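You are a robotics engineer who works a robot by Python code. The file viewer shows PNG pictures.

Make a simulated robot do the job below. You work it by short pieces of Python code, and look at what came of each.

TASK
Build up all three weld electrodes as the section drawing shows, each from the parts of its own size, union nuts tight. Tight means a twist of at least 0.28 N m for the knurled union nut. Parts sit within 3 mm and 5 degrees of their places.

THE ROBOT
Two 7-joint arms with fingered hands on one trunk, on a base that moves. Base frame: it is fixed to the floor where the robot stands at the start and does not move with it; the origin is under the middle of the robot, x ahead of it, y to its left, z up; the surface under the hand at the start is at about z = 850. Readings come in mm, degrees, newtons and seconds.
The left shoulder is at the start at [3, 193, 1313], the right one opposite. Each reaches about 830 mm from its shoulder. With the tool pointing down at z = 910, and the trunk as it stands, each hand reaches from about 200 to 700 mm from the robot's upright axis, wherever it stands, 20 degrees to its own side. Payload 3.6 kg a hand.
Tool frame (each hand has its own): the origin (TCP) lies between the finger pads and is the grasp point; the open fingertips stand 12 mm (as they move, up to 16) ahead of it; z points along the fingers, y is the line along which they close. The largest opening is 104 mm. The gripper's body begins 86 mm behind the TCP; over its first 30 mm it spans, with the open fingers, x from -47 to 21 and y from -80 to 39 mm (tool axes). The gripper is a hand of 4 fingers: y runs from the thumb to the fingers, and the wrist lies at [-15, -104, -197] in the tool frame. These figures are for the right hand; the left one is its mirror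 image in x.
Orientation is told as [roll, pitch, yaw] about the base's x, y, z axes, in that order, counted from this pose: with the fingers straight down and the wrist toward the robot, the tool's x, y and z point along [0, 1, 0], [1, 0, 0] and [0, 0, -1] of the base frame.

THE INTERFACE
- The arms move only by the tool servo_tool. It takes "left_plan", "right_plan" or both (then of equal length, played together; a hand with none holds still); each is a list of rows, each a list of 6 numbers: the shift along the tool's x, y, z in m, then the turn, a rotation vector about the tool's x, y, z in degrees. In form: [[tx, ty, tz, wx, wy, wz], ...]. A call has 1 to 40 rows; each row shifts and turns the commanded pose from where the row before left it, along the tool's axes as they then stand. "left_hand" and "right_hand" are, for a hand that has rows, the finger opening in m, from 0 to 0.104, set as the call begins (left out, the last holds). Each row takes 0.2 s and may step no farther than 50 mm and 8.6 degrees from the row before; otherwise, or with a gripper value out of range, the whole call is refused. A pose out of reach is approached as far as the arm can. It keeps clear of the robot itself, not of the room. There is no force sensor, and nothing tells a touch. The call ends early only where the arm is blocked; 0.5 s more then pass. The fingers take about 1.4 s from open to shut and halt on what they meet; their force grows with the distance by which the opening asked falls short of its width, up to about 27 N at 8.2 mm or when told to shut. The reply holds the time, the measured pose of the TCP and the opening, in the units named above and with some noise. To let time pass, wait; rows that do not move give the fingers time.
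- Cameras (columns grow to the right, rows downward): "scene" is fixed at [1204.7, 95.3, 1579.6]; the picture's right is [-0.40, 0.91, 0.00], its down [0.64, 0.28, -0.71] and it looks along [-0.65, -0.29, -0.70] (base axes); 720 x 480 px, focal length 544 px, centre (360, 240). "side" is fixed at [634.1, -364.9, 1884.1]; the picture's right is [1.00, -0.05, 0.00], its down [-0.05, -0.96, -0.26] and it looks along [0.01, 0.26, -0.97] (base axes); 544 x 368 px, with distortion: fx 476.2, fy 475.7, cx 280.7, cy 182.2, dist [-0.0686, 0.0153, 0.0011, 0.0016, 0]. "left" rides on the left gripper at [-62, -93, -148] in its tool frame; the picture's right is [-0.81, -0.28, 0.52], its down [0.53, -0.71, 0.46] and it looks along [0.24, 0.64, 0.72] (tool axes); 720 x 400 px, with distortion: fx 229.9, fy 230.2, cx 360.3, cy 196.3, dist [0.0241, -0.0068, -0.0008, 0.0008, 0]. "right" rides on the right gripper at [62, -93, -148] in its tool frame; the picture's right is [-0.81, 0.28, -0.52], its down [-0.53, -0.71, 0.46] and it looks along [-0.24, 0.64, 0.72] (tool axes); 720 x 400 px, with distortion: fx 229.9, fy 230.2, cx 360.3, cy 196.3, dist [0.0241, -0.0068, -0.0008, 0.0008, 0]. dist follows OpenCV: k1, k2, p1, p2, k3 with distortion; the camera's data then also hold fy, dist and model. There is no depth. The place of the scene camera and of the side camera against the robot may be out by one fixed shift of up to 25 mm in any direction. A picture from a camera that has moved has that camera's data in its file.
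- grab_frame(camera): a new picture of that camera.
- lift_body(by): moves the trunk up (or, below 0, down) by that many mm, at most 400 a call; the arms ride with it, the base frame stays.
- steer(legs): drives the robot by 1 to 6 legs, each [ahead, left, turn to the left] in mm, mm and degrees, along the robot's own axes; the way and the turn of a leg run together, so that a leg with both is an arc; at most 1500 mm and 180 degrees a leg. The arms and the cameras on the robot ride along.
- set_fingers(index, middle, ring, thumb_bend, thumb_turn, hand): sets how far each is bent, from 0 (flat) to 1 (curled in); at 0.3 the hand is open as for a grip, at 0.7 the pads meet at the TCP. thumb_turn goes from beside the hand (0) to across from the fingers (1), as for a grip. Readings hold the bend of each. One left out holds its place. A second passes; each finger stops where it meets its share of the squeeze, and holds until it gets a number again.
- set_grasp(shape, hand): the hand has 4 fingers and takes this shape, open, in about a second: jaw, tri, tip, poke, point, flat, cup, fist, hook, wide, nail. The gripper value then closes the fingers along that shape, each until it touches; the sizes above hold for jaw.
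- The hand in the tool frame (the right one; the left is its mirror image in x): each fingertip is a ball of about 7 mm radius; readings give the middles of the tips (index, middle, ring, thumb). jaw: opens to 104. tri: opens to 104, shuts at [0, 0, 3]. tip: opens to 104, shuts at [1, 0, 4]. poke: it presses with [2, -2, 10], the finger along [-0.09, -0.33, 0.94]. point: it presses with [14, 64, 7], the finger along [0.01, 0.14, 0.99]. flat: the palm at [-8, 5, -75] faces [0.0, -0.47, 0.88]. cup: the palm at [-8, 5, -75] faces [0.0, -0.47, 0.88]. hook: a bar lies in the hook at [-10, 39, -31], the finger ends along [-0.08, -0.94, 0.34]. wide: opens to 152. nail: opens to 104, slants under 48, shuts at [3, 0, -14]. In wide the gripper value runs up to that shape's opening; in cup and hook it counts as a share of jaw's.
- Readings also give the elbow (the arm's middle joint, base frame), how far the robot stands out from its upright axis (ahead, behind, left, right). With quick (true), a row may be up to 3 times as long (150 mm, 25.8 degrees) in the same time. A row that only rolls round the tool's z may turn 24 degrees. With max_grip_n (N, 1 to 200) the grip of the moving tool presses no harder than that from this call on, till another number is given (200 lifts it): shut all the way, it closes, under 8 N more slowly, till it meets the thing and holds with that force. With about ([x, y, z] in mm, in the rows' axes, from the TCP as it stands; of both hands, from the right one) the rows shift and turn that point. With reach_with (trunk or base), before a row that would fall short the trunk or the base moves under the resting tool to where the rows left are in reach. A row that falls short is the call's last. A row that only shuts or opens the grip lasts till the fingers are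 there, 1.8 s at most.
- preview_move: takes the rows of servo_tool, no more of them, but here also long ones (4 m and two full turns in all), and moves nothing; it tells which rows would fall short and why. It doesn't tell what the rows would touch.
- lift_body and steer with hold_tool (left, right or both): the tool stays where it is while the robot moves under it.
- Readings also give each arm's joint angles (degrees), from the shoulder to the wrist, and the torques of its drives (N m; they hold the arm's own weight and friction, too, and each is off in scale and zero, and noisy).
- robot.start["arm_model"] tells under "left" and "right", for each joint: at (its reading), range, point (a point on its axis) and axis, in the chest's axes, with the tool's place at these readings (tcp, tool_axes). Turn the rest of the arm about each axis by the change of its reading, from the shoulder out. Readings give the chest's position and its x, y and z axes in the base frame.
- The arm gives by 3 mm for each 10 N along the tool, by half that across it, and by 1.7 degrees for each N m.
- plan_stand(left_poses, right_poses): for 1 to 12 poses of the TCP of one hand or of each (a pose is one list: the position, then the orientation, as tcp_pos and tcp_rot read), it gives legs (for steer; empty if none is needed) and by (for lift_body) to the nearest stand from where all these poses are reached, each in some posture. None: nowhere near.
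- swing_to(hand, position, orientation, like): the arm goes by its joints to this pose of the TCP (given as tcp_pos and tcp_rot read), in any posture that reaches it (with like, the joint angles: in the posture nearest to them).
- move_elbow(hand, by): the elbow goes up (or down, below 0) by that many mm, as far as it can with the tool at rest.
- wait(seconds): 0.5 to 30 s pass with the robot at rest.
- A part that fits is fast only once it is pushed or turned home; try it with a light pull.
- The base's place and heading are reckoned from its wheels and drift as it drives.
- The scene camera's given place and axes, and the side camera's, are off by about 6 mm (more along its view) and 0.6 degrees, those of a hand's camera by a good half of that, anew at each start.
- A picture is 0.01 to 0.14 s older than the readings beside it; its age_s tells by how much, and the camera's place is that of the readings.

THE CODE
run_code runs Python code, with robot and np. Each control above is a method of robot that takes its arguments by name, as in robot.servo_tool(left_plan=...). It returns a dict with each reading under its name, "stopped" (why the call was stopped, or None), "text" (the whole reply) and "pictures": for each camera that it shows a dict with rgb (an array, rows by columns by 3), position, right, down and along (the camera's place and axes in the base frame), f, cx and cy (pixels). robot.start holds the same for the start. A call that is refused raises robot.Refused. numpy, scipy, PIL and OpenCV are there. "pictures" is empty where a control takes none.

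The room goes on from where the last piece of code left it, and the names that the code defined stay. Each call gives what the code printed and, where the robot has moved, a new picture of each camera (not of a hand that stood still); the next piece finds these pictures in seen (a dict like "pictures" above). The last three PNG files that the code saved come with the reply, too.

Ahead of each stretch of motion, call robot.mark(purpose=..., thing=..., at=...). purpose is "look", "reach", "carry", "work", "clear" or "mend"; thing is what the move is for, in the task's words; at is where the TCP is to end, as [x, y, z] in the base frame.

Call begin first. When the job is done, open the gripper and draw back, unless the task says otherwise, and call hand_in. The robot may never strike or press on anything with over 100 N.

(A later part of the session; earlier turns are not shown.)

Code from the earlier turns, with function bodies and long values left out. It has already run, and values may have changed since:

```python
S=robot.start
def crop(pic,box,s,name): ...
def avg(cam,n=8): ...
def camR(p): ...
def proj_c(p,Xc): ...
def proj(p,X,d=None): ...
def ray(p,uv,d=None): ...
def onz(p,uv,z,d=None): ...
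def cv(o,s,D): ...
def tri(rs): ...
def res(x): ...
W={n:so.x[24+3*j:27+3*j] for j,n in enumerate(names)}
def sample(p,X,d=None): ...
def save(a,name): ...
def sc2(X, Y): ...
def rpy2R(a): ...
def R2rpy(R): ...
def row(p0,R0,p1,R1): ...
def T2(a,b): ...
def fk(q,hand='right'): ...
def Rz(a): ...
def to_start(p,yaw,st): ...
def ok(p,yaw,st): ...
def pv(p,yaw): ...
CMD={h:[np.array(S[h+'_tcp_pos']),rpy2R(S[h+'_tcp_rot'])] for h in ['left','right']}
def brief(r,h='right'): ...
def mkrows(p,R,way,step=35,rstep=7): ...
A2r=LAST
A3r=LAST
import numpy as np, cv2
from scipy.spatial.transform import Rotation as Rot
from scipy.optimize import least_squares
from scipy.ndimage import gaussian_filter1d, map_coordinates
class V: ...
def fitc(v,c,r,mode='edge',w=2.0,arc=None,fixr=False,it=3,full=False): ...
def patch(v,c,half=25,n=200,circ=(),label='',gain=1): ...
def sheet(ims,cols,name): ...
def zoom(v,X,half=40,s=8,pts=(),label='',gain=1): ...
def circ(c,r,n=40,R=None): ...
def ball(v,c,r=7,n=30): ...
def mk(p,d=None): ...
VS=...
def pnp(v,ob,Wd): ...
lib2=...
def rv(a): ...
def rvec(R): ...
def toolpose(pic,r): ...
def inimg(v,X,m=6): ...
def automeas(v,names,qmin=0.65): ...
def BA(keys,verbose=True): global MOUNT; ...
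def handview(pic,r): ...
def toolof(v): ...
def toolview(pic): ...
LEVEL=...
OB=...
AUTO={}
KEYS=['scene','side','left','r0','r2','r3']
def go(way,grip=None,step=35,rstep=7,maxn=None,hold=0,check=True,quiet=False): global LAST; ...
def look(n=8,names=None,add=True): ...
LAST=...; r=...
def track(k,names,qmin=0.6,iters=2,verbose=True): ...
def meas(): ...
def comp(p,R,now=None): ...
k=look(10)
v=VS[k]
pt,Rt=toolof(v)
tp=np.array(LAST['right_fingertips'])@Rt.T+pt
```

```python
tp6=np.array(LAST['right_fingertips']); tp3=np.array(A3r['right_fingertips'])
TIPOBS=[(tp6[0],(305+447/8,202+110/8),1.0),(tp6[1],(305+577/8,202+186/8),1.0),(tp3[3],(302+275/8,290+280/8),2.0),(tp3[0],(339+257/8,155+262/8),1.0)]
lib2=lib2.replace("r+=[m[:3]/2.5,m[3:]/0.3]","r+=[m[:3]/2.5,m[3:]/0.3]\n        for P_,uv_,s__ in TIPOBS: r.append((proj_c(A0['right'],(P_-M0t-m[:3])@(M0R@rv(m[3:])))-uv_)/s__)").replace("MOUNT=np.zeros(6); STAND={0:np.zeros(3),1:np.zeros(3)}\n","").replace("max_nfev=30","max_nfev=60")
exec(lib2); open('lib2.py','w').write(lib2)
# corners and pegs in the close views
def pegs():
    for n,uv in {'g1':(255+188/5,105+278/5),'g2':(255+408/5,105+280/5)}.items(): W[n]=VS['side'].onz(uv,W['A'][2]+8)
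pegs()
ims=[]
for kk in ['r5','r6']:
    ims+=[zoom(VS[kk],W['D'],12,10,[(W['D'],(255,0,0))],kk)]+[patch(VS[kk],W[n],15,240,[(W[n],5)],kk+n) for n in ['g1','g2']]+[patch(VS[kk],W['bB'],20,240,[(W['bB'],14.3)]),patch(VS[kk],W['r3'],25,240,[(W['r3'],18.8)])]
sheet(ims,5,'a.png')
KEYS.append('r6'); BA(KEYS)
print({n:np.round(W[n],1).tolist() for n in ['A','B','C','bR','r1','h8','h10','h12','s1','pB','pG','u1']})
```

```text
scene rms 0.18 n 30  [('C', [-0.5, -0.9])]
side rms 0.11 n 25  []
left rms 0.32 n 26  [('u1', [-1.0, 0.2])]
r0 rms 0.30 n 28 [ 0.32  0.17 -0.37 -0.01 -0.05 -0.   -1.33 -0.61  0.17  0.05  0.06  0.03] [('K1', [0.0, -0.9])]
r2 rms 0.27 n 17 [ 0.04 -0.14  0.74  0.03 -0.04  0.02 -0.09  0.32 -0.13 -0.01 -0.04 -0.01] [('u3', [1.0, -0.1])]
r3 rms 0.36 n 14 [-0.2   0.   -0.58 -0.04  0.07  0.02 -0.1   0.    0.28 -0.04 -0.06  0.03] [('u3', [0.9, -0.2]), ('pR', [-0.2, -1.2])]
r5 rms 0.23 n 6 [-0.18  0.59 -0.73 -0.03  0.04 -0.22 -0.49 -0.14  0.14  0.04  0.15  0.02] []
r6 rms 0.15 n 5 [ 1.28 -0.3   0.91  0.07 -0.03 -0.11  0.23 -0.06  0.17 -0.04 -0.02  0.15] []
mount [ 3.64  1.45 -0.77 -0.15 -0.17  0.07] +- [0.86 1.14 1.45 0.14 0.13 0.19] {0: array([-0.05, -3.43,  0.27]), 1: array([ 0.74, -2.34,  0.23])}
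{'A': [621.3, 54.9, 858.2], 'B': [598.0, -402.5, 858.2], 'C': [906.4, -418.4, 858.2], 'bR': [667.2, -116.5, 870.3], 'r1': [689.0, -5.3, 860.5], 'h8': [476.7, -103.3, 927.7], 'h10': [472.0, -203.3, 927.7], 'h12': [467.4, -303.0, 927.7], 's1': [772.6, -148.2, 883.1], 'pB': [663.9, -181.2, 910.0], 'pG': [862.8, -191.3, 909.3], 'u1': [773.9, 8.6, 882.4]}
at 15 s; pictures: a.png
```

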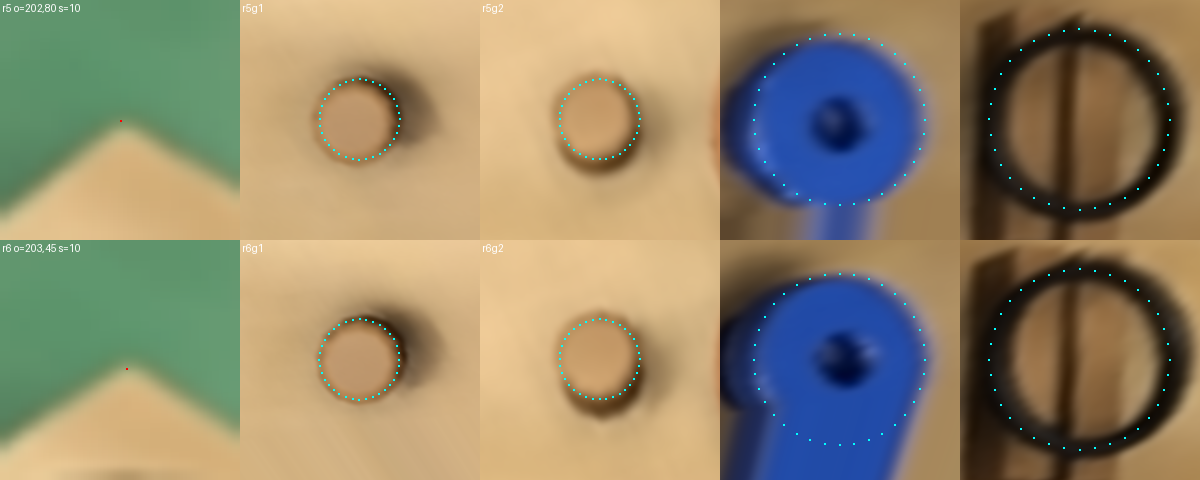

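```python
v=VS['r6']; pt,Rt=toolof(v); ZB=W['A'][2]
a=v.onz((305+366/8,202+372/8),W['s1'][2]); b=v.onz((305+264/8,202+428/8),ZB+1); print(a,b,W['s1'],pt)
c=(a+b)/2
Rg=rpy2R([0,0,-8]); tgt=np.r_[c[:2],881.0]-Rg@np.array([0,1.3,0])
robot.mark(purpose='reach',thing='spring',at=tgt.tolist())
go([comp(tgt,Rg,(pt,Rt))],step=12)
r=go([],grip=0,maxn=6,hold=1,check=False)
k=look(8); track(k,['u1','u2','u3','fG','fB','fR','bR']); v=VS[k]
pt,Rt=toolof(v); tp=np.array(LAST['right_fingertips'])@Rt.T+pt; print(pt,R2rpy(Rt))
c=np.r_[c[:2],W['s1'][2]]
sheet([zoom(v,c,40,8,[(circ(c,8.2),(255,0,0)),(circ(c-[0,0,24],8.2),(0,255,0))]+[(ball(v,t),(0,255,255)) for t in tp[[0,1,3]]])],1,'a.png')
```

```text
[ 772.18 -148.95  883.06] [ 772.45 -148.43  859.2 ] [ 772.58 -148.25  883.06] [ 770.78 -149.9   903.01]
cmd [ 769.5 -151.   872.9] [-0.5  0.6 -8.3]
t 16.1 stop None | tcp [770.8, -149.0, 879.7] [-0.1, 0.3, -7.9] gap 34.8 | elbow [379.6, -192.7, 1082.0] q [40.4, 16.1, -3.9, 60.2, 2.8, -60.0, 21.4]
   tips [[8.6, 25.6, 3.9], [-8.7, 25.1, 3.9], [-24.8, -6.5, -55.8], [0.4, -25.9, 2.7]] bend [0.56, 0.57, 0.95, 0.57, 1.0] tau [14.95, 3.37, 1.91, 7.48, -0.22, 0.73, 0.0] trunk [-539.0, -2.0] out [638.0, 260.0, 568.0, 390.0]
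cmd [ 769.5 -151.   872.9] [-0.5  0.6 -8.3]
t 17.8 stop None | tcp [770.7, -149.3, 880.0] [-0.1, 0.3, -7.9] gap 12.5 | elbow [379.6, -192.7, 1082.0] q [40.4, 16.1, -3.9, 60.3, 2.8, -60.0, 21.4]
   tips [[7.9, 12.6, 4.1], [-7.6, 12.2, 3.6], [-25.7, -7.7, -60.0], [0.1, -13.0, 3.3]] bend [0.66, 0.67, 0.98, 0.65, 1.0] tau [14.77, 2.5, 2.26, 6.76, -0.11, 0.65, -0.02] trunk [-539.0, -2.0] out [630.0, 260.0, 568.0, 390.0]
r7 {'u1': [0.0, 0.1], 'u2': [0.1, -0.1], 'fG': [-0.1, -0.3], 'fB': [-0.2, 0.1], 'fR': [0.0, 0.1]}
[ 771.01 -148.82  880.5 ] [-0.15  0.14 -7.9 ]
at 18 s; pictures: scene, right, side, a.png
```

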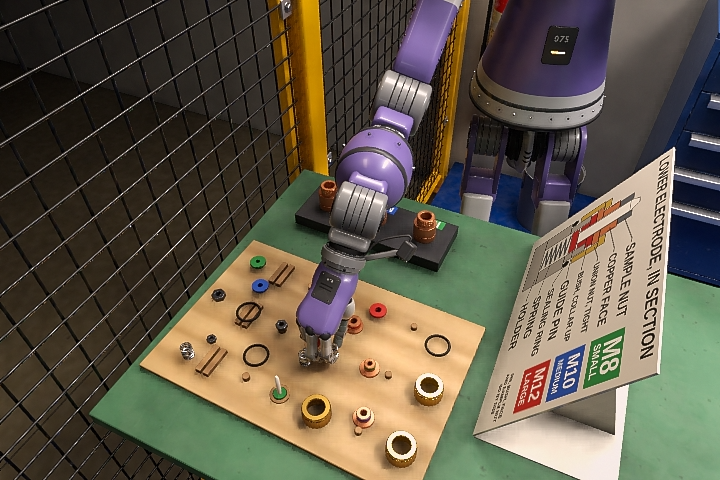

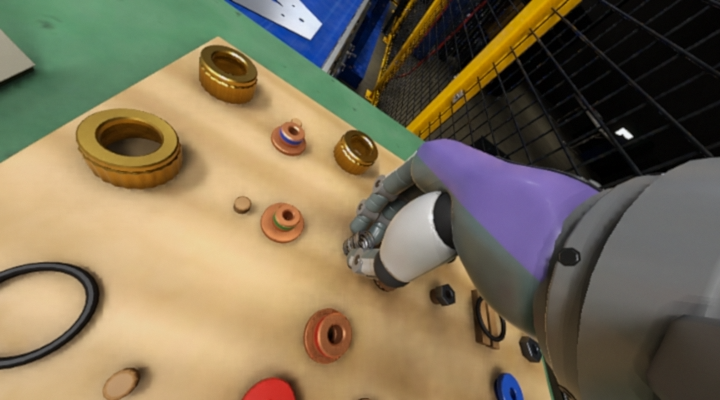

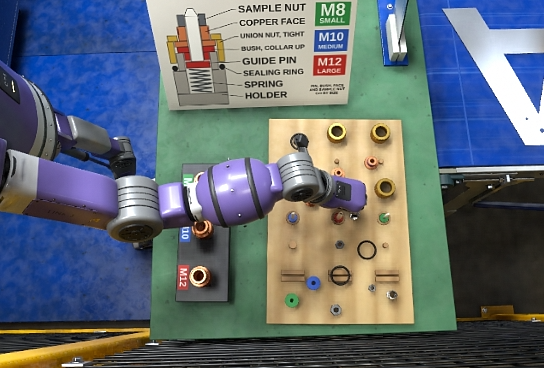

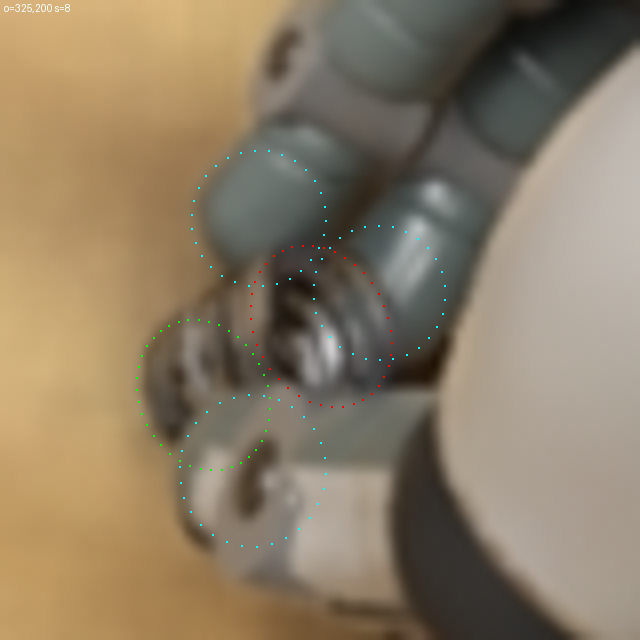

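```python
def jac(q,hand='right'):
    p,R,pts,axs=fk(q,hand); return p,R,np.vstack([np.cross(axs,p-pts).T,axs.T]),pts
def simq(q,r,way,hand='right',show=False):
    cp=np.array(r['chest position']); ca=np.array(r['chest axes']).T; q=np.array(q,float); out=[]
    for pw,Rw in way:
        Rw=Rw if np.ndim(Rw)==2 else rpy2R(Rw); pt=ca.T@(np.array(pw,float)-cp); Rt=ca.T@Rw
        for i in range(400):
            p,R,J,pts=jac(q,hand); e=np.r_[pt-p,Rot.from_matrix(Rt@R.T).as_rotvec()]
            n=max(np.linalg.norm(e[:3])/4,np.linalg.norm(e[3:])/0.02,1)
            if np.linalg.norm(e[:3])<0.2 and np.linalg.norm(e[3:])<1e-3: break
            q+=np.degrees(np.linalg.pinv(J)@(e/n))
        out.append((q.copy(),cp+ca@pts[3],cp+ca@pts[5]))
        if show: print(np.round(pw),'q',np.round(q),'elbow',np.round(out[-1][1]),'wrist',np.round(out[-1][2]))
    return out
simq(S['left_joint angles'],S,[([490,220,1210],[0,-12,8]),([440,380,1195],[0,-28,18]),([420,470,1160],[0,-35,25])],'left',True)
simq(A3r['right_joint angles'],A3r,[([720,-154,1005],[0,0,4]),([769,-150,949],[0,0,-8]),([771,-149,880],[0,0,-8])],'right',True)
_=simq(LAST['right_joint angles'],LAST,[([771,-149,945],[0,0,-8]),([600,-240,968],[0,0,-8]),([467,-303,958],[0,0,-8])],'right',True)
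```

```text
[ 490  220 1210] q [ 67.  48. -38. 120.  40. -99.  52.] elbow [ 207.  412. 1222.] wrist [ 346.  215. 1381.]
[ 440  380 1195] q [ 35.  93. -28. 133.  30. -62.  78.] elbow [  24.  505. 1328.] wrist [ 260.  337. 1320.]
[ 420  470 1160] q [ 35. 106. -49. 128.   3. -50. 107.] elbow [ -12.  499. 1379.] wrist [ 234.  400. 1262.]
[ 720 -154 1005] q [ 35.  23.  -0.  92.  16. -84.  11.] elbow [ 363. -239. 1078.] wrist [ 617. -176. 1202.]
[ 769 -150  949] q [ 41.  18.  -3.  72.   4. -72.  21.] elbow [ 385. -204. 1088.] wrist [ 664. -150. 1146.]
[ 771 -149  880] q [ 40.  16.  -4.  60.   3. -60.  22.] elbow [ 380. -195. 1082.] wrist [ 666. -149. 1077.]
[ 771 -149  945] q [ 42.  17.  -3.  71.   4. -71.  21.] elbow [ 386. -202. 1089.] wrist [ 666. -149. 1142.]
[ 600 -240  968] q [  7.  26.  15. 117.  16. -87.  19.] elbow [ 240. -293. 1037.] wrist [ 495. -240. 1165.]
[ 467 -303  958] q [-23.  20.  36. 135.  27. -80.  13.] elbow [  91. -315. 1052.] wrist [ 362. -303. 1155.]
at 18 s; pictures: none, as the robot has not moved
```

```python
KEYS.append('r7')
robot.mark(purpose='carry',thing='spring',at=[466,-303,940])
pc,Rc=CMD['right']
go([(pc+[0,0,12],Rc,12),(pc+[-4,0,45],Rc),(pc+[-30,-12,72],Rc),([600,-240,968],[-0.3,0.3,-8.2],45),([490,-292,966],[-0.2,0.2,-8.2],40),([466,-303,958],[-0.2,0.2,-8.2],15)])
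k=look(10); v=VS[k]; print(k)
sheet([zoom(v,W['h12'],50,7,[(circ(W['h12'],10.5),(255,0,0)),(circ(W['h12'],16),(255,0,0)),(circ(W['h12']-[0,0,16],21),(0,255,0))])],1,'a.png')
```

```text
cmd [ 466. -303.  958.] [-0.2  0.2 -8.2]
t 22.0 stop None | tcp [464.4, -302.6, 957.6] [-0.2, -0.3, -8.1] gap 10.7 | elbow [89.9, -308.1, 1050.7] q [-22.6, 19.3, 36.2, 135.4, 27.0, -79.6, 12.1]
   tips [[7.9, 12.6, 4.1], [-7.6, 12.2, 3.6], [-24.9, -4.9, -66.3], [0.1, -13.0, 3.3]] bend [0.65, 0.67, 1.0, 0.66, 1.0] tau [0.08, 4.63, 4.08, 5.93, -0.05, 0.62, 0.02] trunk [-539.0, -2.0] out [479.0, 260.0, 568.0, 457.0]
r8
at 22 s; pictures: scene, right, side, a.png
```

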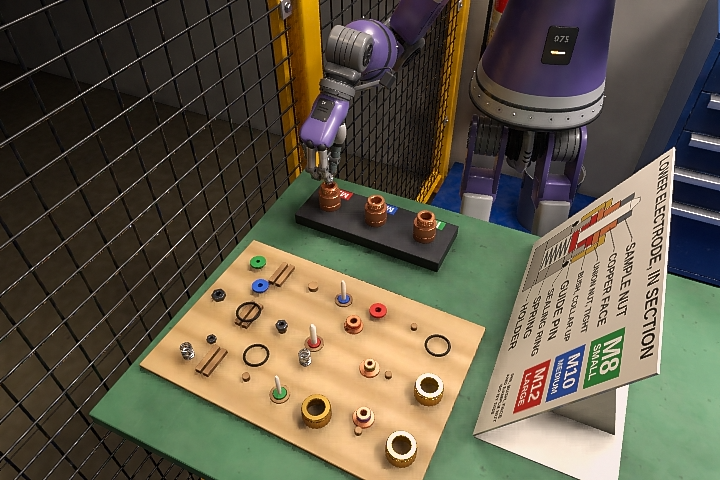

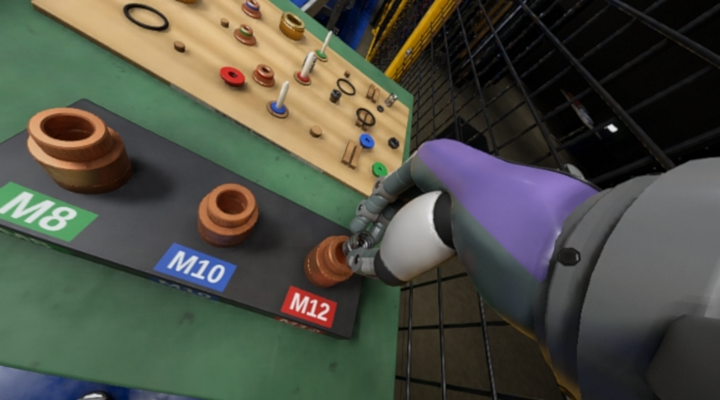

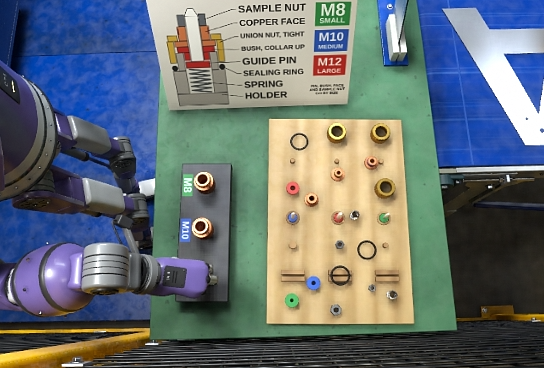

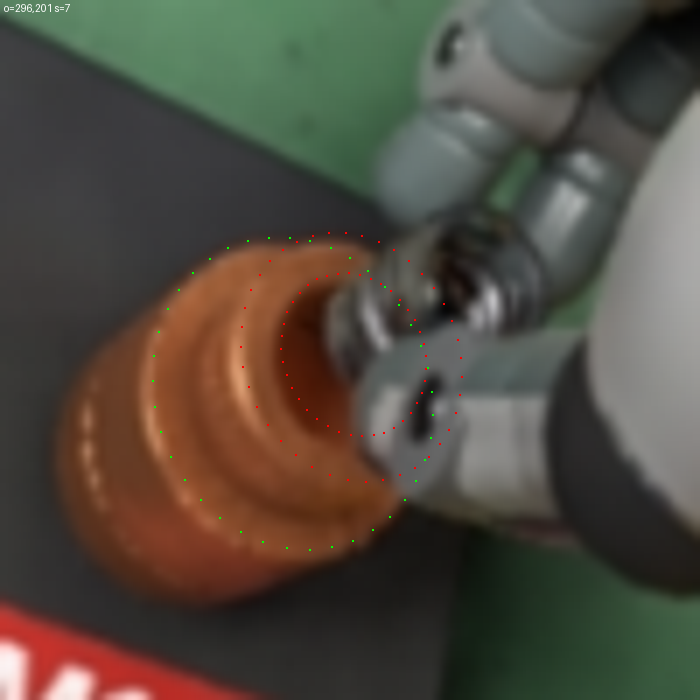

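```python
lib3=r'''
def fitline(v,a,b,w=2.0,trim=0.12,n=24):
    a=np.array(a,float); b=np.array(b,float); d=(b-a)/np.linalg.norm(b-a); nn=np.array([-d[1],d[0],0])
    s=np.linspace(trim,1-trim,n); P=a+(b-a)*s[:,None]; keep=np.array([inimg(v,p,5) for p in P])
    if keep.sum()<n*0.7: return None
    P=P[keep]; s=s[keep]; o=np.arange(-w,w+1e-6,0.1)
    I=v.samp(P[:,None,:]+nn*o[None,:,None]); g=np.linalg.norm(gaussian_filter1d(I,1.5,axis=1,order=1,mode='nearest'),axis=-1)
    j=g.argmax(1); so=least_squares(lambda x:o[j]-x[0]-x[1]*s,[0,0],loss='cauchy',f_scale=0.2)
    if (np.abs(so.fun)<0.4).mean()<0.65: return None
    return a+nn*so.x[0],b+nn*(so.x[0]+so.x[1])
def isect(l1,l2):
    A=np.array([(l1[1]-l1[0])[:2],-(l2[1]-l2[0])[:2]]).T; t=np.linalg.solve(A,(l2[0]-l1[0])[:2]); return l1[0]+(l1[1]-l1[0])*t[0]
def quadmeas(v,nm,w=2.0):
    C=[W[n].copy() for n in nm]; out={}
    for it in range(2):
        L=[fitline(v,C[i],C[(i+1)%4],w if it==0 else 1.3) for i in range(4)]; out={}
        for i in range(4):
            if L[i] is not None and L[i-1] is not None: C[i]=isect(L[i-1],L[i]); out[nm[i]]=v.proj(C[i])
    return out
def track(k,names,quads=(),qmin=0.6,iters=2,verbose=True):
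    def ms(v):
        o=automeas(v,names,qmin)
        for q in quads: o.update(quadmeas(v,[q+c for c in 'abcd']))
        return o
    v0=VS[k]; d=np.zeros(6)
    for i in range(iters+1):
        o=ms(VS[k])
        if not o: print('no features'); break
        f=lambda d: np.r_[np.concatenate([v0.moved(d).proj(W[n])-o[n] for n in o])/0.2,d[:3]/0.8,d[3:]/0.15]
        d=least_squares(f,d,loss='soft_l1').x; VS[k]=v0.moved(d)
    OB[k]=o; AUTO[k]=set(o)
    if verbose and o:
        e={n:VS[k].proj(W[n])-o[n] for n in o}
        print(k,'n',len(o),'rms %.2f'%np.sqrt(np.mean(np.square(list(e.values())))),'d',np.round(d,2),{n:np.round(a,1).tolist() for n,a in e.items() if np.abs(a).max()>0.5})
'''
open('lib3.py','w').write(lib3); exec(lib3)
ZP=W['K2'][2]; print(ZP)
lab=cv((20,130),4,dict(L8a=(148,356),L8b=(246,291),L8c=(441,397),L8d=(360,463),L10a=(552,559),L10b=(620,488),L10c=(785,575),L10d=(728,647),L12a=(888,727),L12b=(935,654),L12c=(1075,728),L12d=(1036,803)))
for n,uv in lab.items(): W[n]=VS['r0'].onz(uv,ZP)
LEVEL.append(list(lab))
LQ=['L8','L10','L12']
for kk in ['r0','left']:
    for q in LQ:
        o=quadmeas(VS[kk],[q+c for c in 'abcd']); OB[kk].update(o); AUTO[kk]|=set(o); print(kk,list(o))
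track('r8',['h8','h10','r1','bR','bB','r2','r3'],LQ)
KEYS.append('r8'); BA(KEYS)
print({n:np.round(W[n],1).tolist() for n in ['A','B','C','K2','L8a','L10a','L12a','bR','r1','h8','h10','h12','pB','pG','u1']})
```

```text
876.4979507372184
r0 ['L8a', 'L8b', 'L8c', 'L8d']
r0 ['L10a', 'L10b', 'L10c', 'L10d']
r0 ['L12a', 'L12b', 'L12c', 'L12d']
left []
left ['L10a', 'L10b']
left []
r8 n 15 rms 0.29 d [ 1.21 -0.63  1.79  0.13 -0.1  -0.05] {'L8c': [-0.5, 0.6], 'L8d': [0.6, 0.1], 'L10a': [0.6, 0.0]}
scene rms 0.17 n 30  [('C', [-0.5, -0.8])]
side rms 0.12 n 25  []
left rms 0.32 n 28  [('u1', [-1.1, 0.2]), ('K2', [-0.4, 0.8])]
r0 rms 0.26 n 38 [ 0.3   0.18 -0.26 -0.02 -0.07 -0.   -1.35 -0.6   0.28  0.04  0.04  0.03] [('K1', [0.0, -1.0])]
r2 rms 0.26 n 17 [ 0.04 -0.14  0.88  0.   -0.05  0.02 -0.1   0.33  0.01 -0.03 -0.05 -0.01] [('u3', [1.0, -0.1])]
r3 rms 0.37 n 14 [-0.41  0.09 -0.53 -0.02  0.08  0.01 -0.3   0.1   0.33 -0.02 -0.04  0.01] [('u3', [1.0, -0.2]), ('pR', [-0.2, -1.2])]
r5 rms 0.26 n 6 [-0.31  0.44 -0.83 -0.03  0.04 -0.24 -0.61 -0.28  0.03  0.04  0.15  0.  ] []
r6 rms 0.11 n 5 [ 1.13 -0.43  0.71  0.05 -0.01 -0.14  0.07 -0.2  -0.03 -0.06  0.    0.12] []
r7 rms 0.08 n 5 [ 0.15  0.34  0.2  -0.02 -0.04 -0.02  0.16 -0.44 -0.55  0.03 -0.01  0.03] []
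r8 rms 0.10 n 15 [ 1.16  0.16  0.12  0.05  0.02  0.07 -1.21 -0.71 -0.56  0.01  0.04 -0.01] []
mount [ 4.11  1.75 -0.89 -0.27 -0.1   0.21] +- [0.79 0.95 1.36 0.09 0.09 0.11] {0: array([-1.16, -2.29,  0.23]), 1: array([-0.06, -1.42,  0.18])}
{'A': [621.9, 55.8, 857.7], 'B': [596.8, -402.4, 857.7], 'C': [905.6, -419.6, 857.7], 'K2': [533.0, -55.7, 876.1], 'L8a': [427.3, -75.2, 876.5], 'L10a': [421.5, -174.6, 877.4], 'L12a': [416.5, -274.6, 877.4], 'bR': [667.2, -116.2, 869.8], 'r1': [689.4, -4.9, 860.1], 'h8': [476.5, -102.0, 927.3], 'h10': [471.2, -202.1, 927.2], 'h12': [466.3, -302.1, 927.2], 'pB': [663.6, -180.9, 909.7], 'pG': [862.8, -191.9, 909.0], 'u1': [774.6, 8.9, 881.9]}
at 22 s; pictures: none, as the robot has not moved
```

```python
lib4=r'''
def model_pts(v,prims,c,ax=(0,0,1),ds=1.2):
    """points and tangents of a body of revolution with base centre c and axis ax"""
    c=np.array(c,float); ax=np.array(ax,float); ax=ax/np.linalg.norm(ax); P=[];T=[]
    for pr in prims:
        zc=pr[2] if pr[0]=='c' else (pr[2]+pr[4])/2
        d=v.t-(c+ax*zc); e1=d-ax*(d@ax); D=np.linalg.norm(e1); e1/=D; e2=np.cross(ax,e1)
        if pr[0]=='c':
            r,z,arc=pr[1:4]; arc={'near':(-85,85),'far':(95,265),'all':(0,360)}.get(arc,arc) if isinstance(arc,str) else arc
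            a=np.radians(np.linspace(arc[0],arc[1],max(4,int(np.radians(arc[1]-arc[0])*r/ds))))
            P+=list(c+ax*z+r*(np.outer(np.cos(a),e1)+np.outer(np.sin(a),e2))); T+=list(-np.outer(np.sin(a),e1)+np.outer(np.cos(a),e2))
        else:
            r1,z1,r2,z2=pr[1:5]
            for sg in (pr[5] if len(pr)>5 else (-1,1)):
                a=sg*np.arccos(r1/D); e=np.cos(a)*e1+np.sin(a)*e2; A=c+ax*z1+r1*e; B=c+ax*z2+r2*e
                for s in np.linspace(0,1,max(2,int(np.linalg.norm(B-A)/ds/1.3))): P.append(A+(B-A)*s); T.append((B-A)/np.linalg.norm(B-A))
    return np.array(P),np.array(T)
def imsamp(v,uv): return np.stack([map_coordinates(v.sp(k),[uv[...,1]-0.5,uv[...,0]-0.5],order=3,mode='nearest',prefilter=False) for k in range(3)],-1)
def fingermask(pic,tips,extra=1.0):
    """true where the thumb or fingers may cover things (hand camera)"""
    tv=toolview(pic); tips=np.array(tips,float); m=np.zeros((400*4,720*4),np.uint8)
    def cap(a,b,r1,r2):
        pts=np.vstack([tv.proj(ball(tv,a,r1*extra)),tv.proj(ball(tv,b,r2*extra))]); cv2.fillConvexPoly(m,cv2.convexHull((pts*4).astype(np.int32)),1)
    t=tips[3]; j=t+[0,-7,-13]; cap(t,j,7.2,8.5); cap(j,np.array([0,-0.45*abs(t[1])-30,-40]),8.5,10)
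    return m
def fitbody(v,prims,c,ax=(0,0,1),free='xy',w=2.5,mask=None,it=4,sig=(2,2,1,3,3)):
    c0=np.array(c,float); ax0=np.array(ax,float); x=np.zeros(5); fr=[i for i,ch in enumerate('xyzab') if ch in free]
    def pose(x): return c0+x[:3],Rot.from_rotvec(np.radians([x[3],x[4],0])).apply(ax0)
    for k in range(it):
        P,T=model_pts(v,prims,*pose(x)); uv=v.proj(P); t=v.proj(P+T*0.1)-uv; t/=np.linalg.norm(t,axis=1)[:,None]; n=np.stack([-t[:,1],t[:,0]],-1)
        o=np.arange(-w,w+1e-6,0.1); U=uv[:,None,:]+n[:,None,:]*o[None,:,None]
        I=(imsamp(v,U)+0.6*imsamp(v,U+t[:,None,:]*0.7)+0.6*imsamp(v,U-t[:,None,:]*0.7))/2.2
        g=np.linalg.norm(gaussian_filter1d(I,1.5,axis=1,order=1,mode='nearest'),axis=-1)*10
        j=g.argmax(1); gm=g.max(1); okk=(j>0)&(j<len(o)-1)&(gm>5)&(uv[:,0]>3)&(uv[:,1]>3)&(uv[:,0]<v.im.shape[1]-3)&(uv[:,1]<v.im.shape[0]-3)
        if mask is not None:
            q=np.clip((uv*4).astype(int),0,[mask.shape[1]-1,mask.shape[0]-1]); okk&=mask[q[:,1],q[:,0]]==0
        E=uv+n*o[j][:,None]; wt=np.clip(gm/20,0.3,1)
        def f(y):
            xx=x.copy(); xx[fr]=y; Pn,_=model_pts(v,prims,*pose(xx))
            return np.r_[(((v.proj(Pn)-E)*n).sum(1)*wt)[okk]/0.3,(xx/np.array(sig))[fr]]
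        so=least_squares(f,x[fr],loss='cauchy'); x[fr]=so.x; w=max(1.2,w*0.7)
    cc,aa=pose(x); rs=so.fun[:okk.sum()]*0.3
    return dict(c=cc,ax=aa,x=x,n=int(okk.sum()),inl=float((np.abs(rs)<0.45).mean()) if okk.sum() else 0,P=model_pts(v,prims,cc,aa)[0][okk],Pall=model_pts(v,prims,cc,aa)[0])
HOLDER=[('c',10.6,0,'all'),('c',16,0,'all'),('c',21,-16,(-120,120)),('c',21,-50,'near'),('l',21,-48,21,-18)]
SPRING=[('c',8.1,24,'far'),('c',8.1,0.8,'near'),('l',8.1,2,8.1,22)]
UP=np.array([0,0,-1.])
'''
open('lib4.py','w').write(lib4); exec(lib4)
v=VS['r8']; pt,Rt=toolof(v); print(pt,R2rpy(Rt)); tv=toolview(v.pic); m=fingermask(v.pic,LAST['right_fingertips'])
hT=Rt.T@(W['h12']-pt); print('holder in tool',hT)
fh=fitbody(tv,HOLDER,hT,Rt.T@[0,0,1],mask=m); print(fh['c'],fh['n'],fh['inl'])
fs=fitbody(tv,SPRING,[0.15,0.9,22.6],UP,mask=m,w=1.5); print(fs['c'],fs['n'],fs['inl'])
sc,_=avg('scene',4); vs=V(sc,VS['scene'].R,VS['scene'].t)
cw=pt+Rt@fs['c']; tw=np.array(LAST['right_fingertips'])@Rt.T+pt
sheet([zoom(tv,fs['c'],40,8,[(fh['P'],(0,255,0)),(fs['Pall'],(255,0,0))],gain=1.5),zoom(vs,cw,24,13.3,[(model_pts(vs,SPRING,cw)[0],(255,0,0)),(model_pts(vs,HOLDER,W['h12'])[0],(0,255,0))]+[(ball(vs,t,6.2),(0,255,255)) for t in tw[[0,1,3]]],gain=1.3)],2,'a.png')
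```

```text
[ 465.56 -302.44  957.72] [-0.15 -0.28 -8.03]
holder in tool [ 0.49  0.58 30.49]
[ 0.45  0.62 30.49] 266 0.8646616541353384
[ 0.48  2.96 22.6 ] 48 0.5833333333333334
at 22 s; pictures: a.png
```

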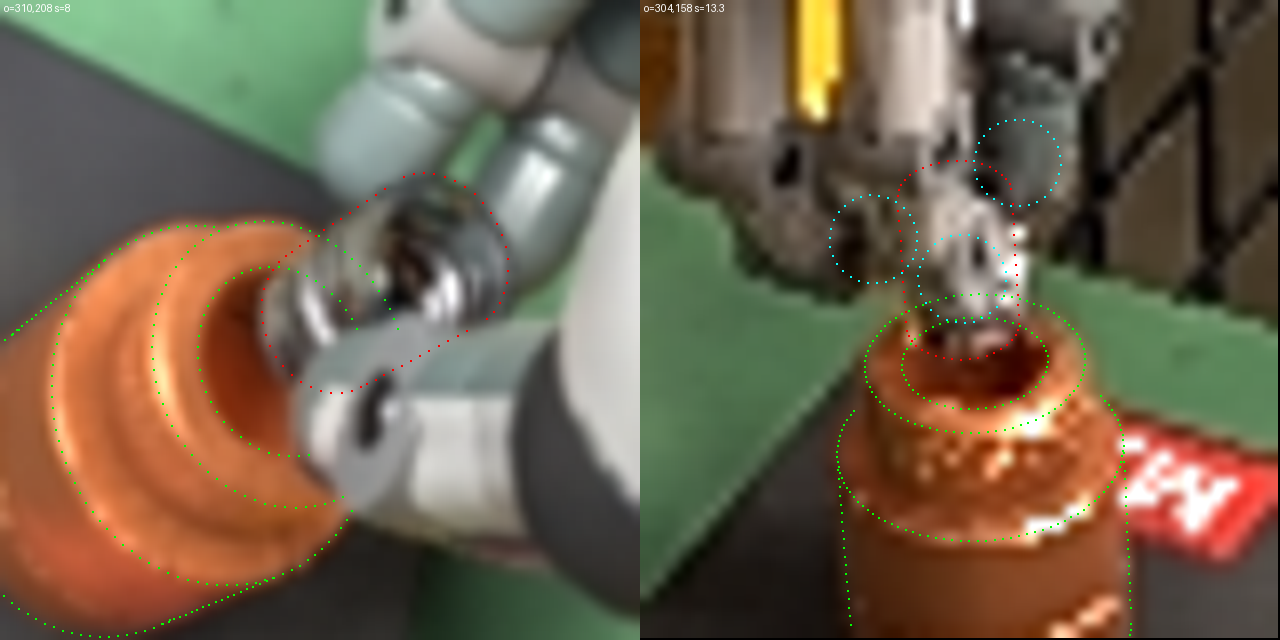

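```python
HOLDER=[('c',10.6,0,'all'),('c',16,0,'all'),('c',21,-16,(-120,120)),('l',21,-42,21,-18)]
def rel(d,rot=None):
    """commanded pose shifted by d (base axes)"""
    pc,Rc=CMD['right']; return pc+np.array(d,float),(Rc if rot is None else rot@Rc)
dxy=Rt@np.array([0.15,-1.3,0])
lev=rpy2R([0,0,-8])@Rt.T
go([rel(dxy+[0,0,-5],lev)+(6,),rel(dxy+[0,0,-17.5],lev)+(6,)])
k=look(5); track(k,['h8','h10','bR','r2'],LQ); pt,Rt=toolof(VS[k]); hT=Rt.T@(W['h12']-pt); print(pt,R2rpy(Rt),hT)
tv=toolview(VS[k].pic)
sheet([zoom(tv,[0,0,15],35,8,[(model_pts(tv,SPRING,[0.3,2,22.6],UP)[0],(255,0,0))],gain=1.5)],1,'a.png')
```

```text
cmd [ 464.7 -302.7  940.5] [-0.   0.5 -8.2]
t 23.3 stop None | tcp [464.9, -301.8, 941.3] [0.4, 0.0, -8.1] gap 11.1 | elbow [80.1, -304.0, 1047.6] q [-23.3, 17.9, 35.0, 133.1, 26.2, -76.3, 11.0]
   tips [[7.9, 12.6, 4.1], [-9.3, 12.1, 2.9], [-25.1, -4.4, -66.4], [1.1, -12.9, 3.3]] bend [0.65, 0.66, 1.0, 0.65, 1.0] tau [0.23, 4.27, 3.86, 6.2, -0.14, 0.64, -0.06] trunk [-539.0, -2.0] out [479.0, 260.0, 568.0, 457.0]
r9 n 13 rms 0.13 d [-0.25  0.9   0.58 -0.01 -0.03 -0.1 ] {}
[ 464.43 -301.8   939.9 ] [ 0.31  0.02 -8.  ] [-0.13  1.93 12.66]
at 23 s; pictures: scene, right, side, a.png
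```

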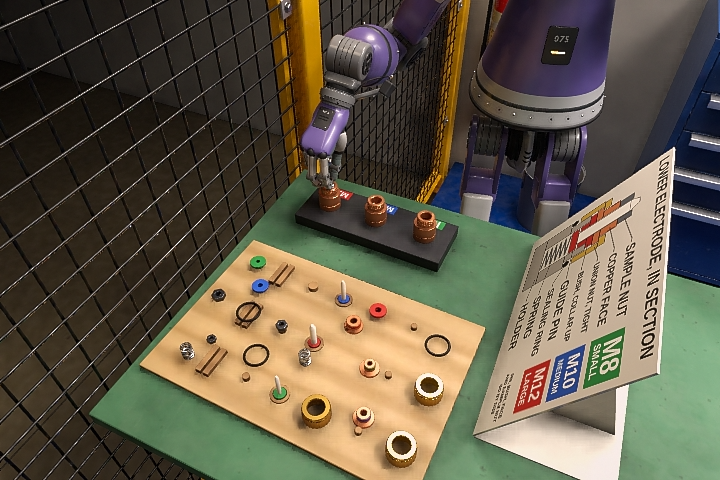

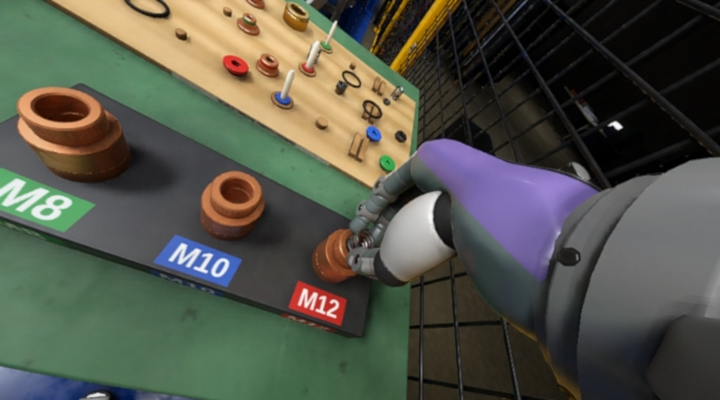

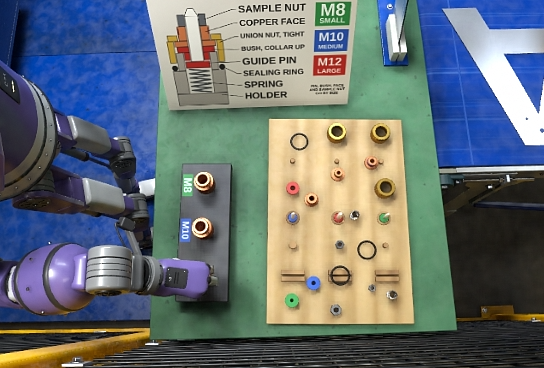

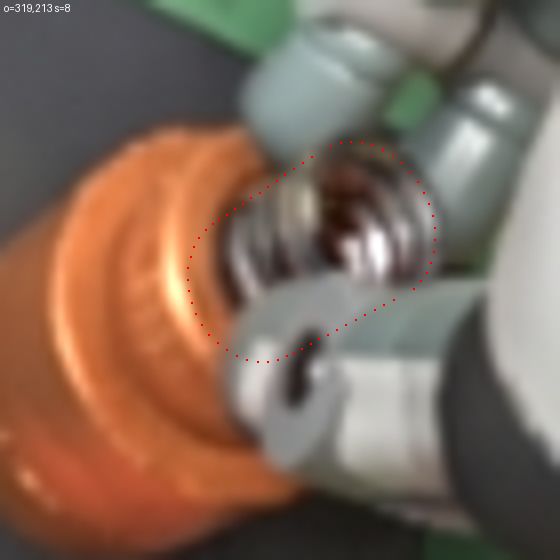

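```python
robot.mark(purpose='clear',thing='spring',at=CMD['right'][0].tolist())
go([],grip=26,hold=1,check=False)
k=look(5); tv=toolview(VS[k].pic)
ims=[zoom(tv,[0,0,15],30,6,gain=1.5)]
for kk in ['r5','r7','r9','scene','left']:
    ims.append(zoom(VS[kk],W['r3'],30 if kk[1] in '57' else 20,6 if kk[1] in '57' else 9,[(circ(W['r3'],18.8),(255,0,0))],kk,gain=1.3))
sheet(ims,3,'a.png'); print(W['r3'],W['r1'],W['r2'])
```

```text
cmd [ 464.7 -302.7  940.5] [-0.   0.5 -8.2]
t 24.9 stop None | tcp [464.9, -301.8, 941.5] [0.4, 0.0, -8.1] gap 24.9 | elbow [85.4, -301.1, 1046.1] q [-23.3, 17.9, 35.0, 133.2, 26.2, -76.3, 11.0]
   tips [[9.4, 20.0, 3.5], [-8.9, 19.9, 4.1], [-25.1, -6.9, -55.6], [0.6, -21.1, 3.5]] bend [0.6, 0.6, 0.95, 0.6, 1.0] tau [0.41, 5.05, 3.66, 6.13, -0.1, 0.6, 0.04] trunk [-539.0, -2.0] out [479.0, 260.0, 568.0, 457.0]
[ 756.74 -312.06  869.08] [689.37  -4.86 860.09] [ 820.15 -260.26  860.14]
at 25 s; pictures: scene, right, side, a.png
```

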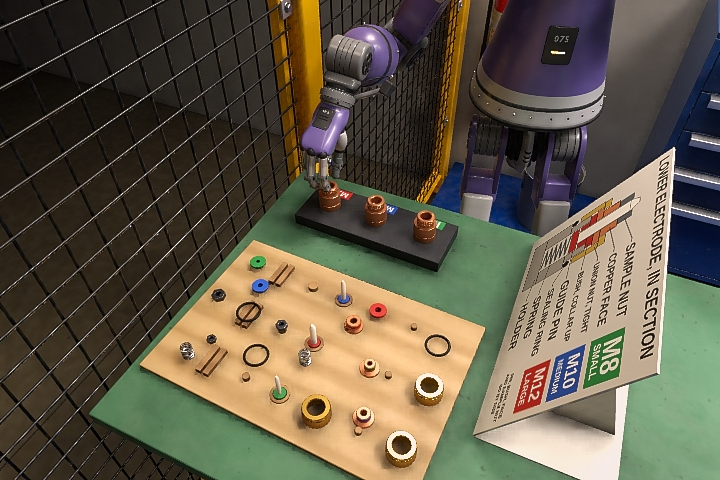

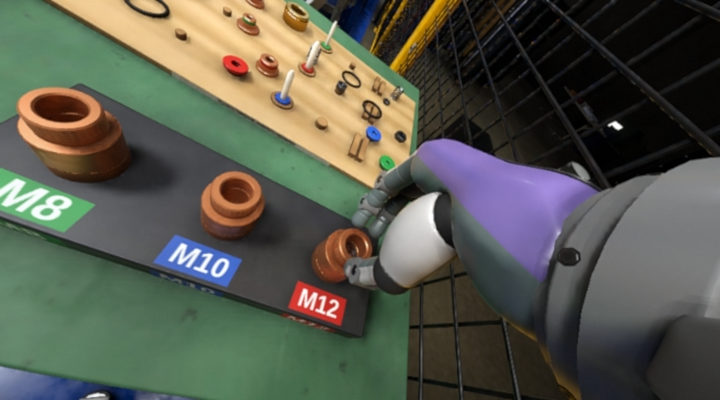

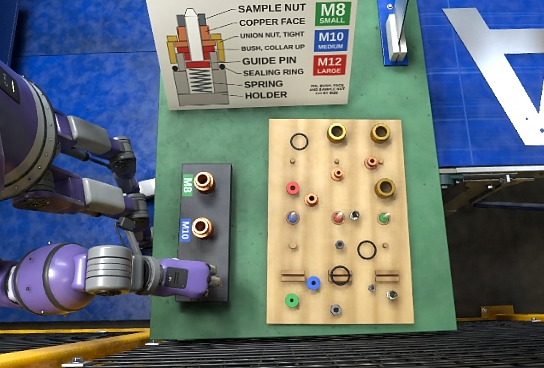

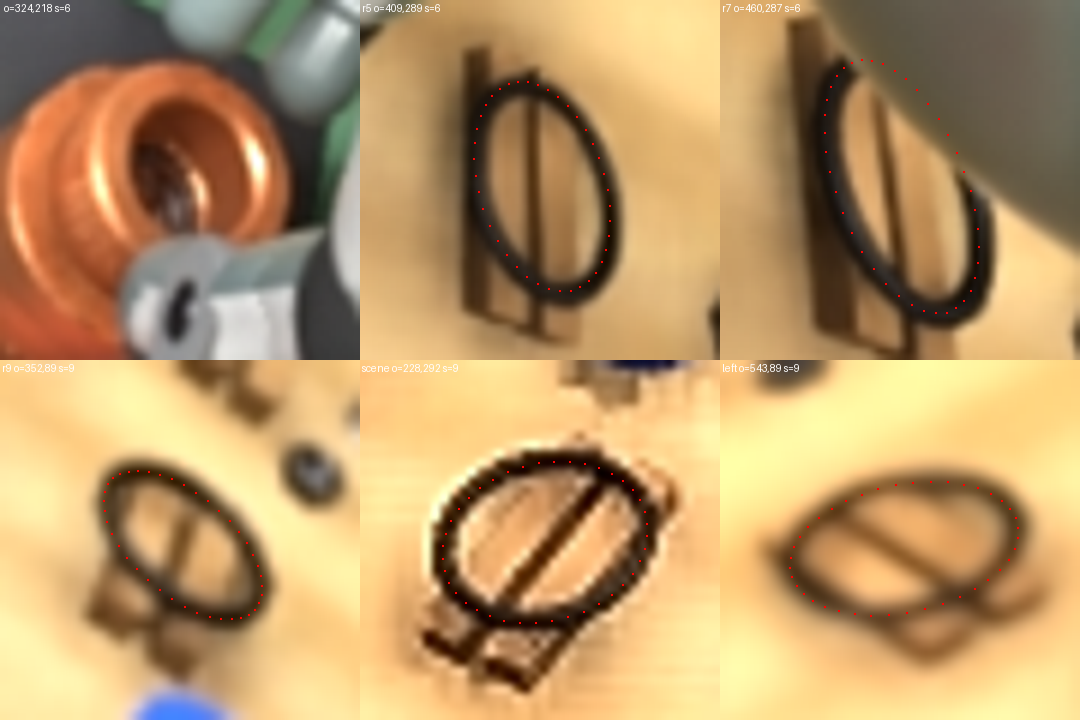

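```python
robot.mark(purpose='reach',thing='sealing ring',at=[757,-312,873])
pc,Rc=CMD['right']
way=[(pc+[2,0,16],Rc,16),([500,-302,972],[0,0,-14]),([640,-306,962],[0,0,-40],45),([735,-311,922],[0,0,-56]),([755,-312,888],[0,0,-60],20)]
simq(LAST['right_joint angles'],LAST,[w[:2] for w in way],show=True)
go(way,grip=56)
k=look(8); track(k,['r3','r2','bB','bG','fR','fG','fB','u3','u2','bR']); v=VS[k]; pt,Rt=toolof(v); print(pt,R2rpy(Rt))
o=fitc(v,W['r3'],18.8,'ridge'); print(o,W['r3'])
tp=np.array(LAST['right_fingertips'])@Rt.T+pt
sheet([zoom(v,W['r3'],50,6,[(circ(o[0],o[1]),(255,0,0))]+[(ball(v,t,6.2),(0,255,255)) for t in tp[[0,1,3]]],gain=1.2)],1,'a.png')
```

```text
[ 467. -303.  956.] q [-22.  20.  36. 135.  27. -80.  12.] elbow [  93. -312. 1049.] wrist [ 363. -303. 1155.]
[ 500 -302  972] q [-14.  22.  32. 133.  21. -87.  19.] elbow [ 137. -311. 1040.] wrist [ 395. -291. 1169.]
[ 640 -306  962] q [ 18.  22.  15. 103.  -5. -91.  38.] elbow [ 287. -264. 1041.] wrist [ 550. -250. 1159.]
[ 735 -311  922] q [ 39.  20.   9.  66. -18. -81.  54.] elbow [ 377. -222. 1085.] wrist [ 664. -233. 1119.]
[ 755 -312  888] q [ 46.  19.   7.  49. -22. -72.  62.] elbow [ 402. -211. 1107.] wrist [ 690. -229. 1085.]
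cmd [ 755. -312.  888.] [  0.   0. -60.]
t 28.2 stop None | tcp [753.9, -310.5, 889.9] [0.6, -0.1, -59.9] gap 55.2 | elbow [399.3, -210.3, 1104.9] q [45.0, 18.6, 8.7, 50.7, -23.0, -72.3, 61.4]
   tips [[9.3, 35.1, 3.2], [-9.2, 35.9, 4.6], [-25.1, -6.9, -55.6], [0.3, -35.4, 3.4]] bend [0.49, 0.49, 0.95, 0.49, 1.0] tau [14.54, 4.73, 1.06, 6.94, -0.4, 0.29, -0.08] trunk [-539.0, -2.0] out [571.0, 260.0, 568.0, 557.0]
r11 n 3 rms 0.05 d [-0.42 -1.76 -0.48  0.04 -0.03  0.29] {}
[ 755.82 -310.56  890.7 ] [  0.83  -0.23 -60.11]
(array([ 756.77, -312.07,  869.08]), np.float64(18.951581029514326), np.float64(0.7361111111111112)) [ 756.74 -312.06  869.08]
at 28 s; pictures: scene, right, side, a.png
```

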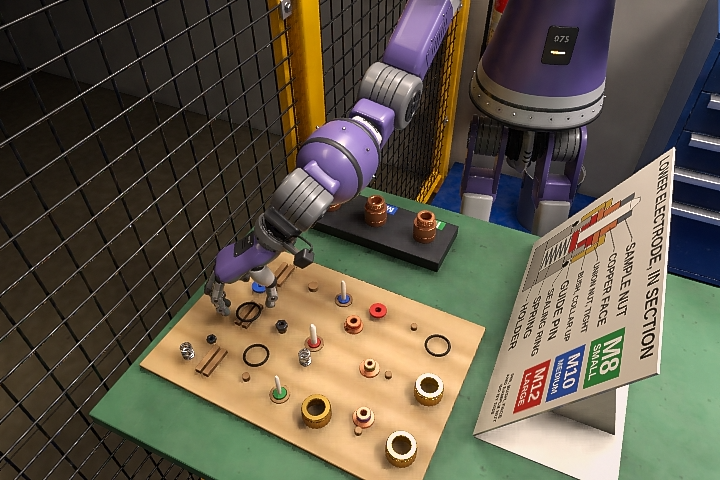

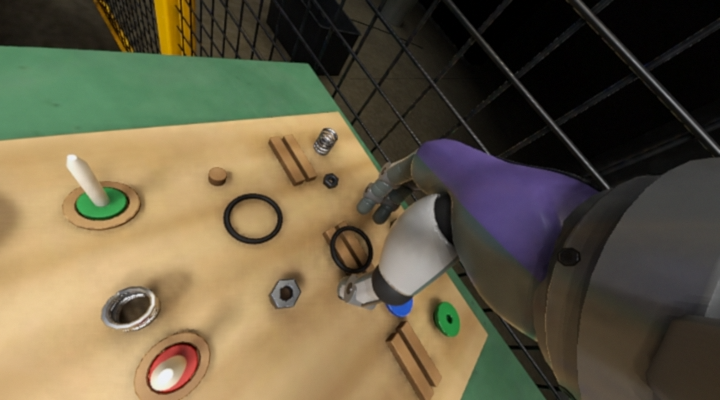

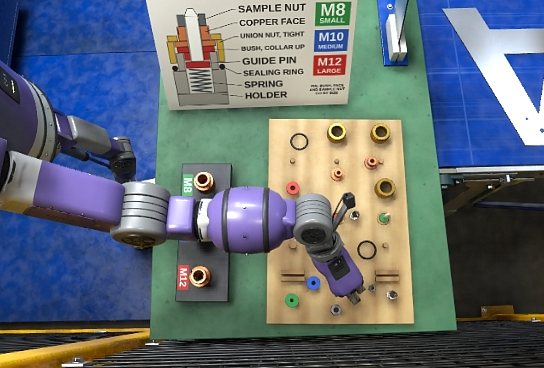

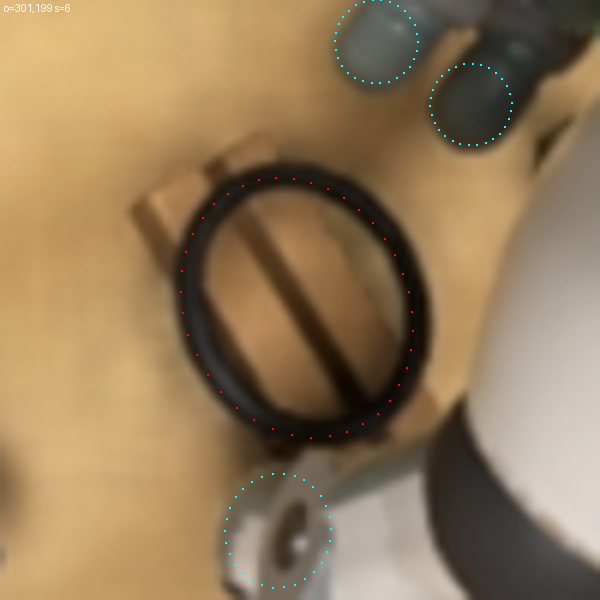

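```python
KEYS+=['r9','r11']; BA(KEYS,False)
print({n:np.round(W[n],1).tolist() for n in ['A','r3','r2','r1','h8','h10','h12']})
v=VS['r11']; pt,Rt=toolof(v); o=fitc(v,W['r3'],18.8,'ridge'); print(pt,o)
Rg=rpy2R([0,0,-60]); tgt=o[0]-Rg@np.array([0,0.7,3.3])
go([comp(tgt,Rg,(pt,Rt))],step=9)
r=go([],grip=0,maxn=5,hold=1,check=False)
k=look(8); track(k,['r2','bG']); v=VS[k]; pt,Rt=toolof(v); print(pt,R2rpy(Rt),tgt)
o2=fitc(v,o[0],18.8,'ridge'); print(o2, Rt.T@(o2[0]-pt))
tp=np.array(LAST['right_fingertips'])@Rt.T+pt
sheet([zoom(v,o[0],45,6,[(circ(o2[0],o2[1]),(255,0,0))]+[(ball(v,t,6.2),(0,255,255)) for t in tp[[0,1,3]]],gain=1.4)],1,'a.png')
```

```text
mount [ 4.98  1.11 -2.37 -0.32 -0.14  0.21] +- [0.59 0.66 1.13 0.08 0.08 0.08] {0: array([-0.66, -1.97,  0.23]), 1: array([ 0.21, -1.22,  0.18])}
{'A': [621.0, 56.5, 859.5], 'r3': [755.6, -310.7, 870.6], 'r2': [818.7, -259.0, 861.7], 'r1': [688.4, -4.0, 861.7], 'h8': [475.9, -100.9, 929.1], 'h10': [470.6, -201.0, 928.8], 'h12': [465.7, -300.8, 928.9]}
[ 754.37 -310.79  890.32] (array([ 755.64, -310.7 ,  870.65]), np.float64(18.876222792956774), np.float64(0.7638888888888888))
cmd [ 755.9 -311.3  871.6] [ -0.7   0.2 -59.9]
t 29.1 stop None | tcp [755.8, -308.4, 873.4] [-0.3, 0.1, -59.9] gap 55.2 | elbow [405.3, -207.0, 1111.3] q [46.7, 18.4, 7.9, 44.7, -24.1, -69.1, 63.3]
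   tips [[9.3, 35.1, 3.2], [-9.2, 35.9, 4.6], [-25.1, -6.9, -55.6], [0.3, -35.4, 3.4]] bend [0.49, 0.49, 0.95, 0.49, 1.0] tau [15.06, 4.53, 1.43, 7.32, -0.46, 0.41, -0.07] trunk [-539.0, -2.0] out [575.0, 260.0, 568.0, 556.0]
cmd [ 755.9 -311.3  871.6] [ -0.7   0.2 -59.9]
t 30.6 stop None | tcp [754.6, -310.4, 873.8] [-0.2, 0.0, -60.0] gap 35.9 | elbow [405.3, -207.0, 1111.3] q [46.7, 18.4, 7.9, 44.7, -24.2, -69.1, 63.4]
   tips [[8.1, 26.9, 4.2], [-8.8, 20.6, 3.1], [-25.0, -6.3, -59.5], [-0.2, -24.0, 1.7]] bend [0.54, 0.59, 0.98, 0.56, 1.0] tau [15.98, 2.81, 0.31, 6.38, -0.06, 0.27, -0.07] trunk [-539.0, -2.0] out [575.0, 260.0, 568.0, 550.0]
r12 n 2 rms 0.04 d [-0.13 -0.31  0.41  0.02 -0.02  0.2 ] {}
[ 755.41 -310.82  873.43] [ -0.1   -0.07 -60.16] [ 755.29 -310.1   873.95]
(array([ 755.96, -310.86,  870.65]), np.float64(18.840395722622066), np.float64(0.09722222222222222)) [0.46 0.3  2.78]
at 31 s; pictures: scene, right, side, a.png
```

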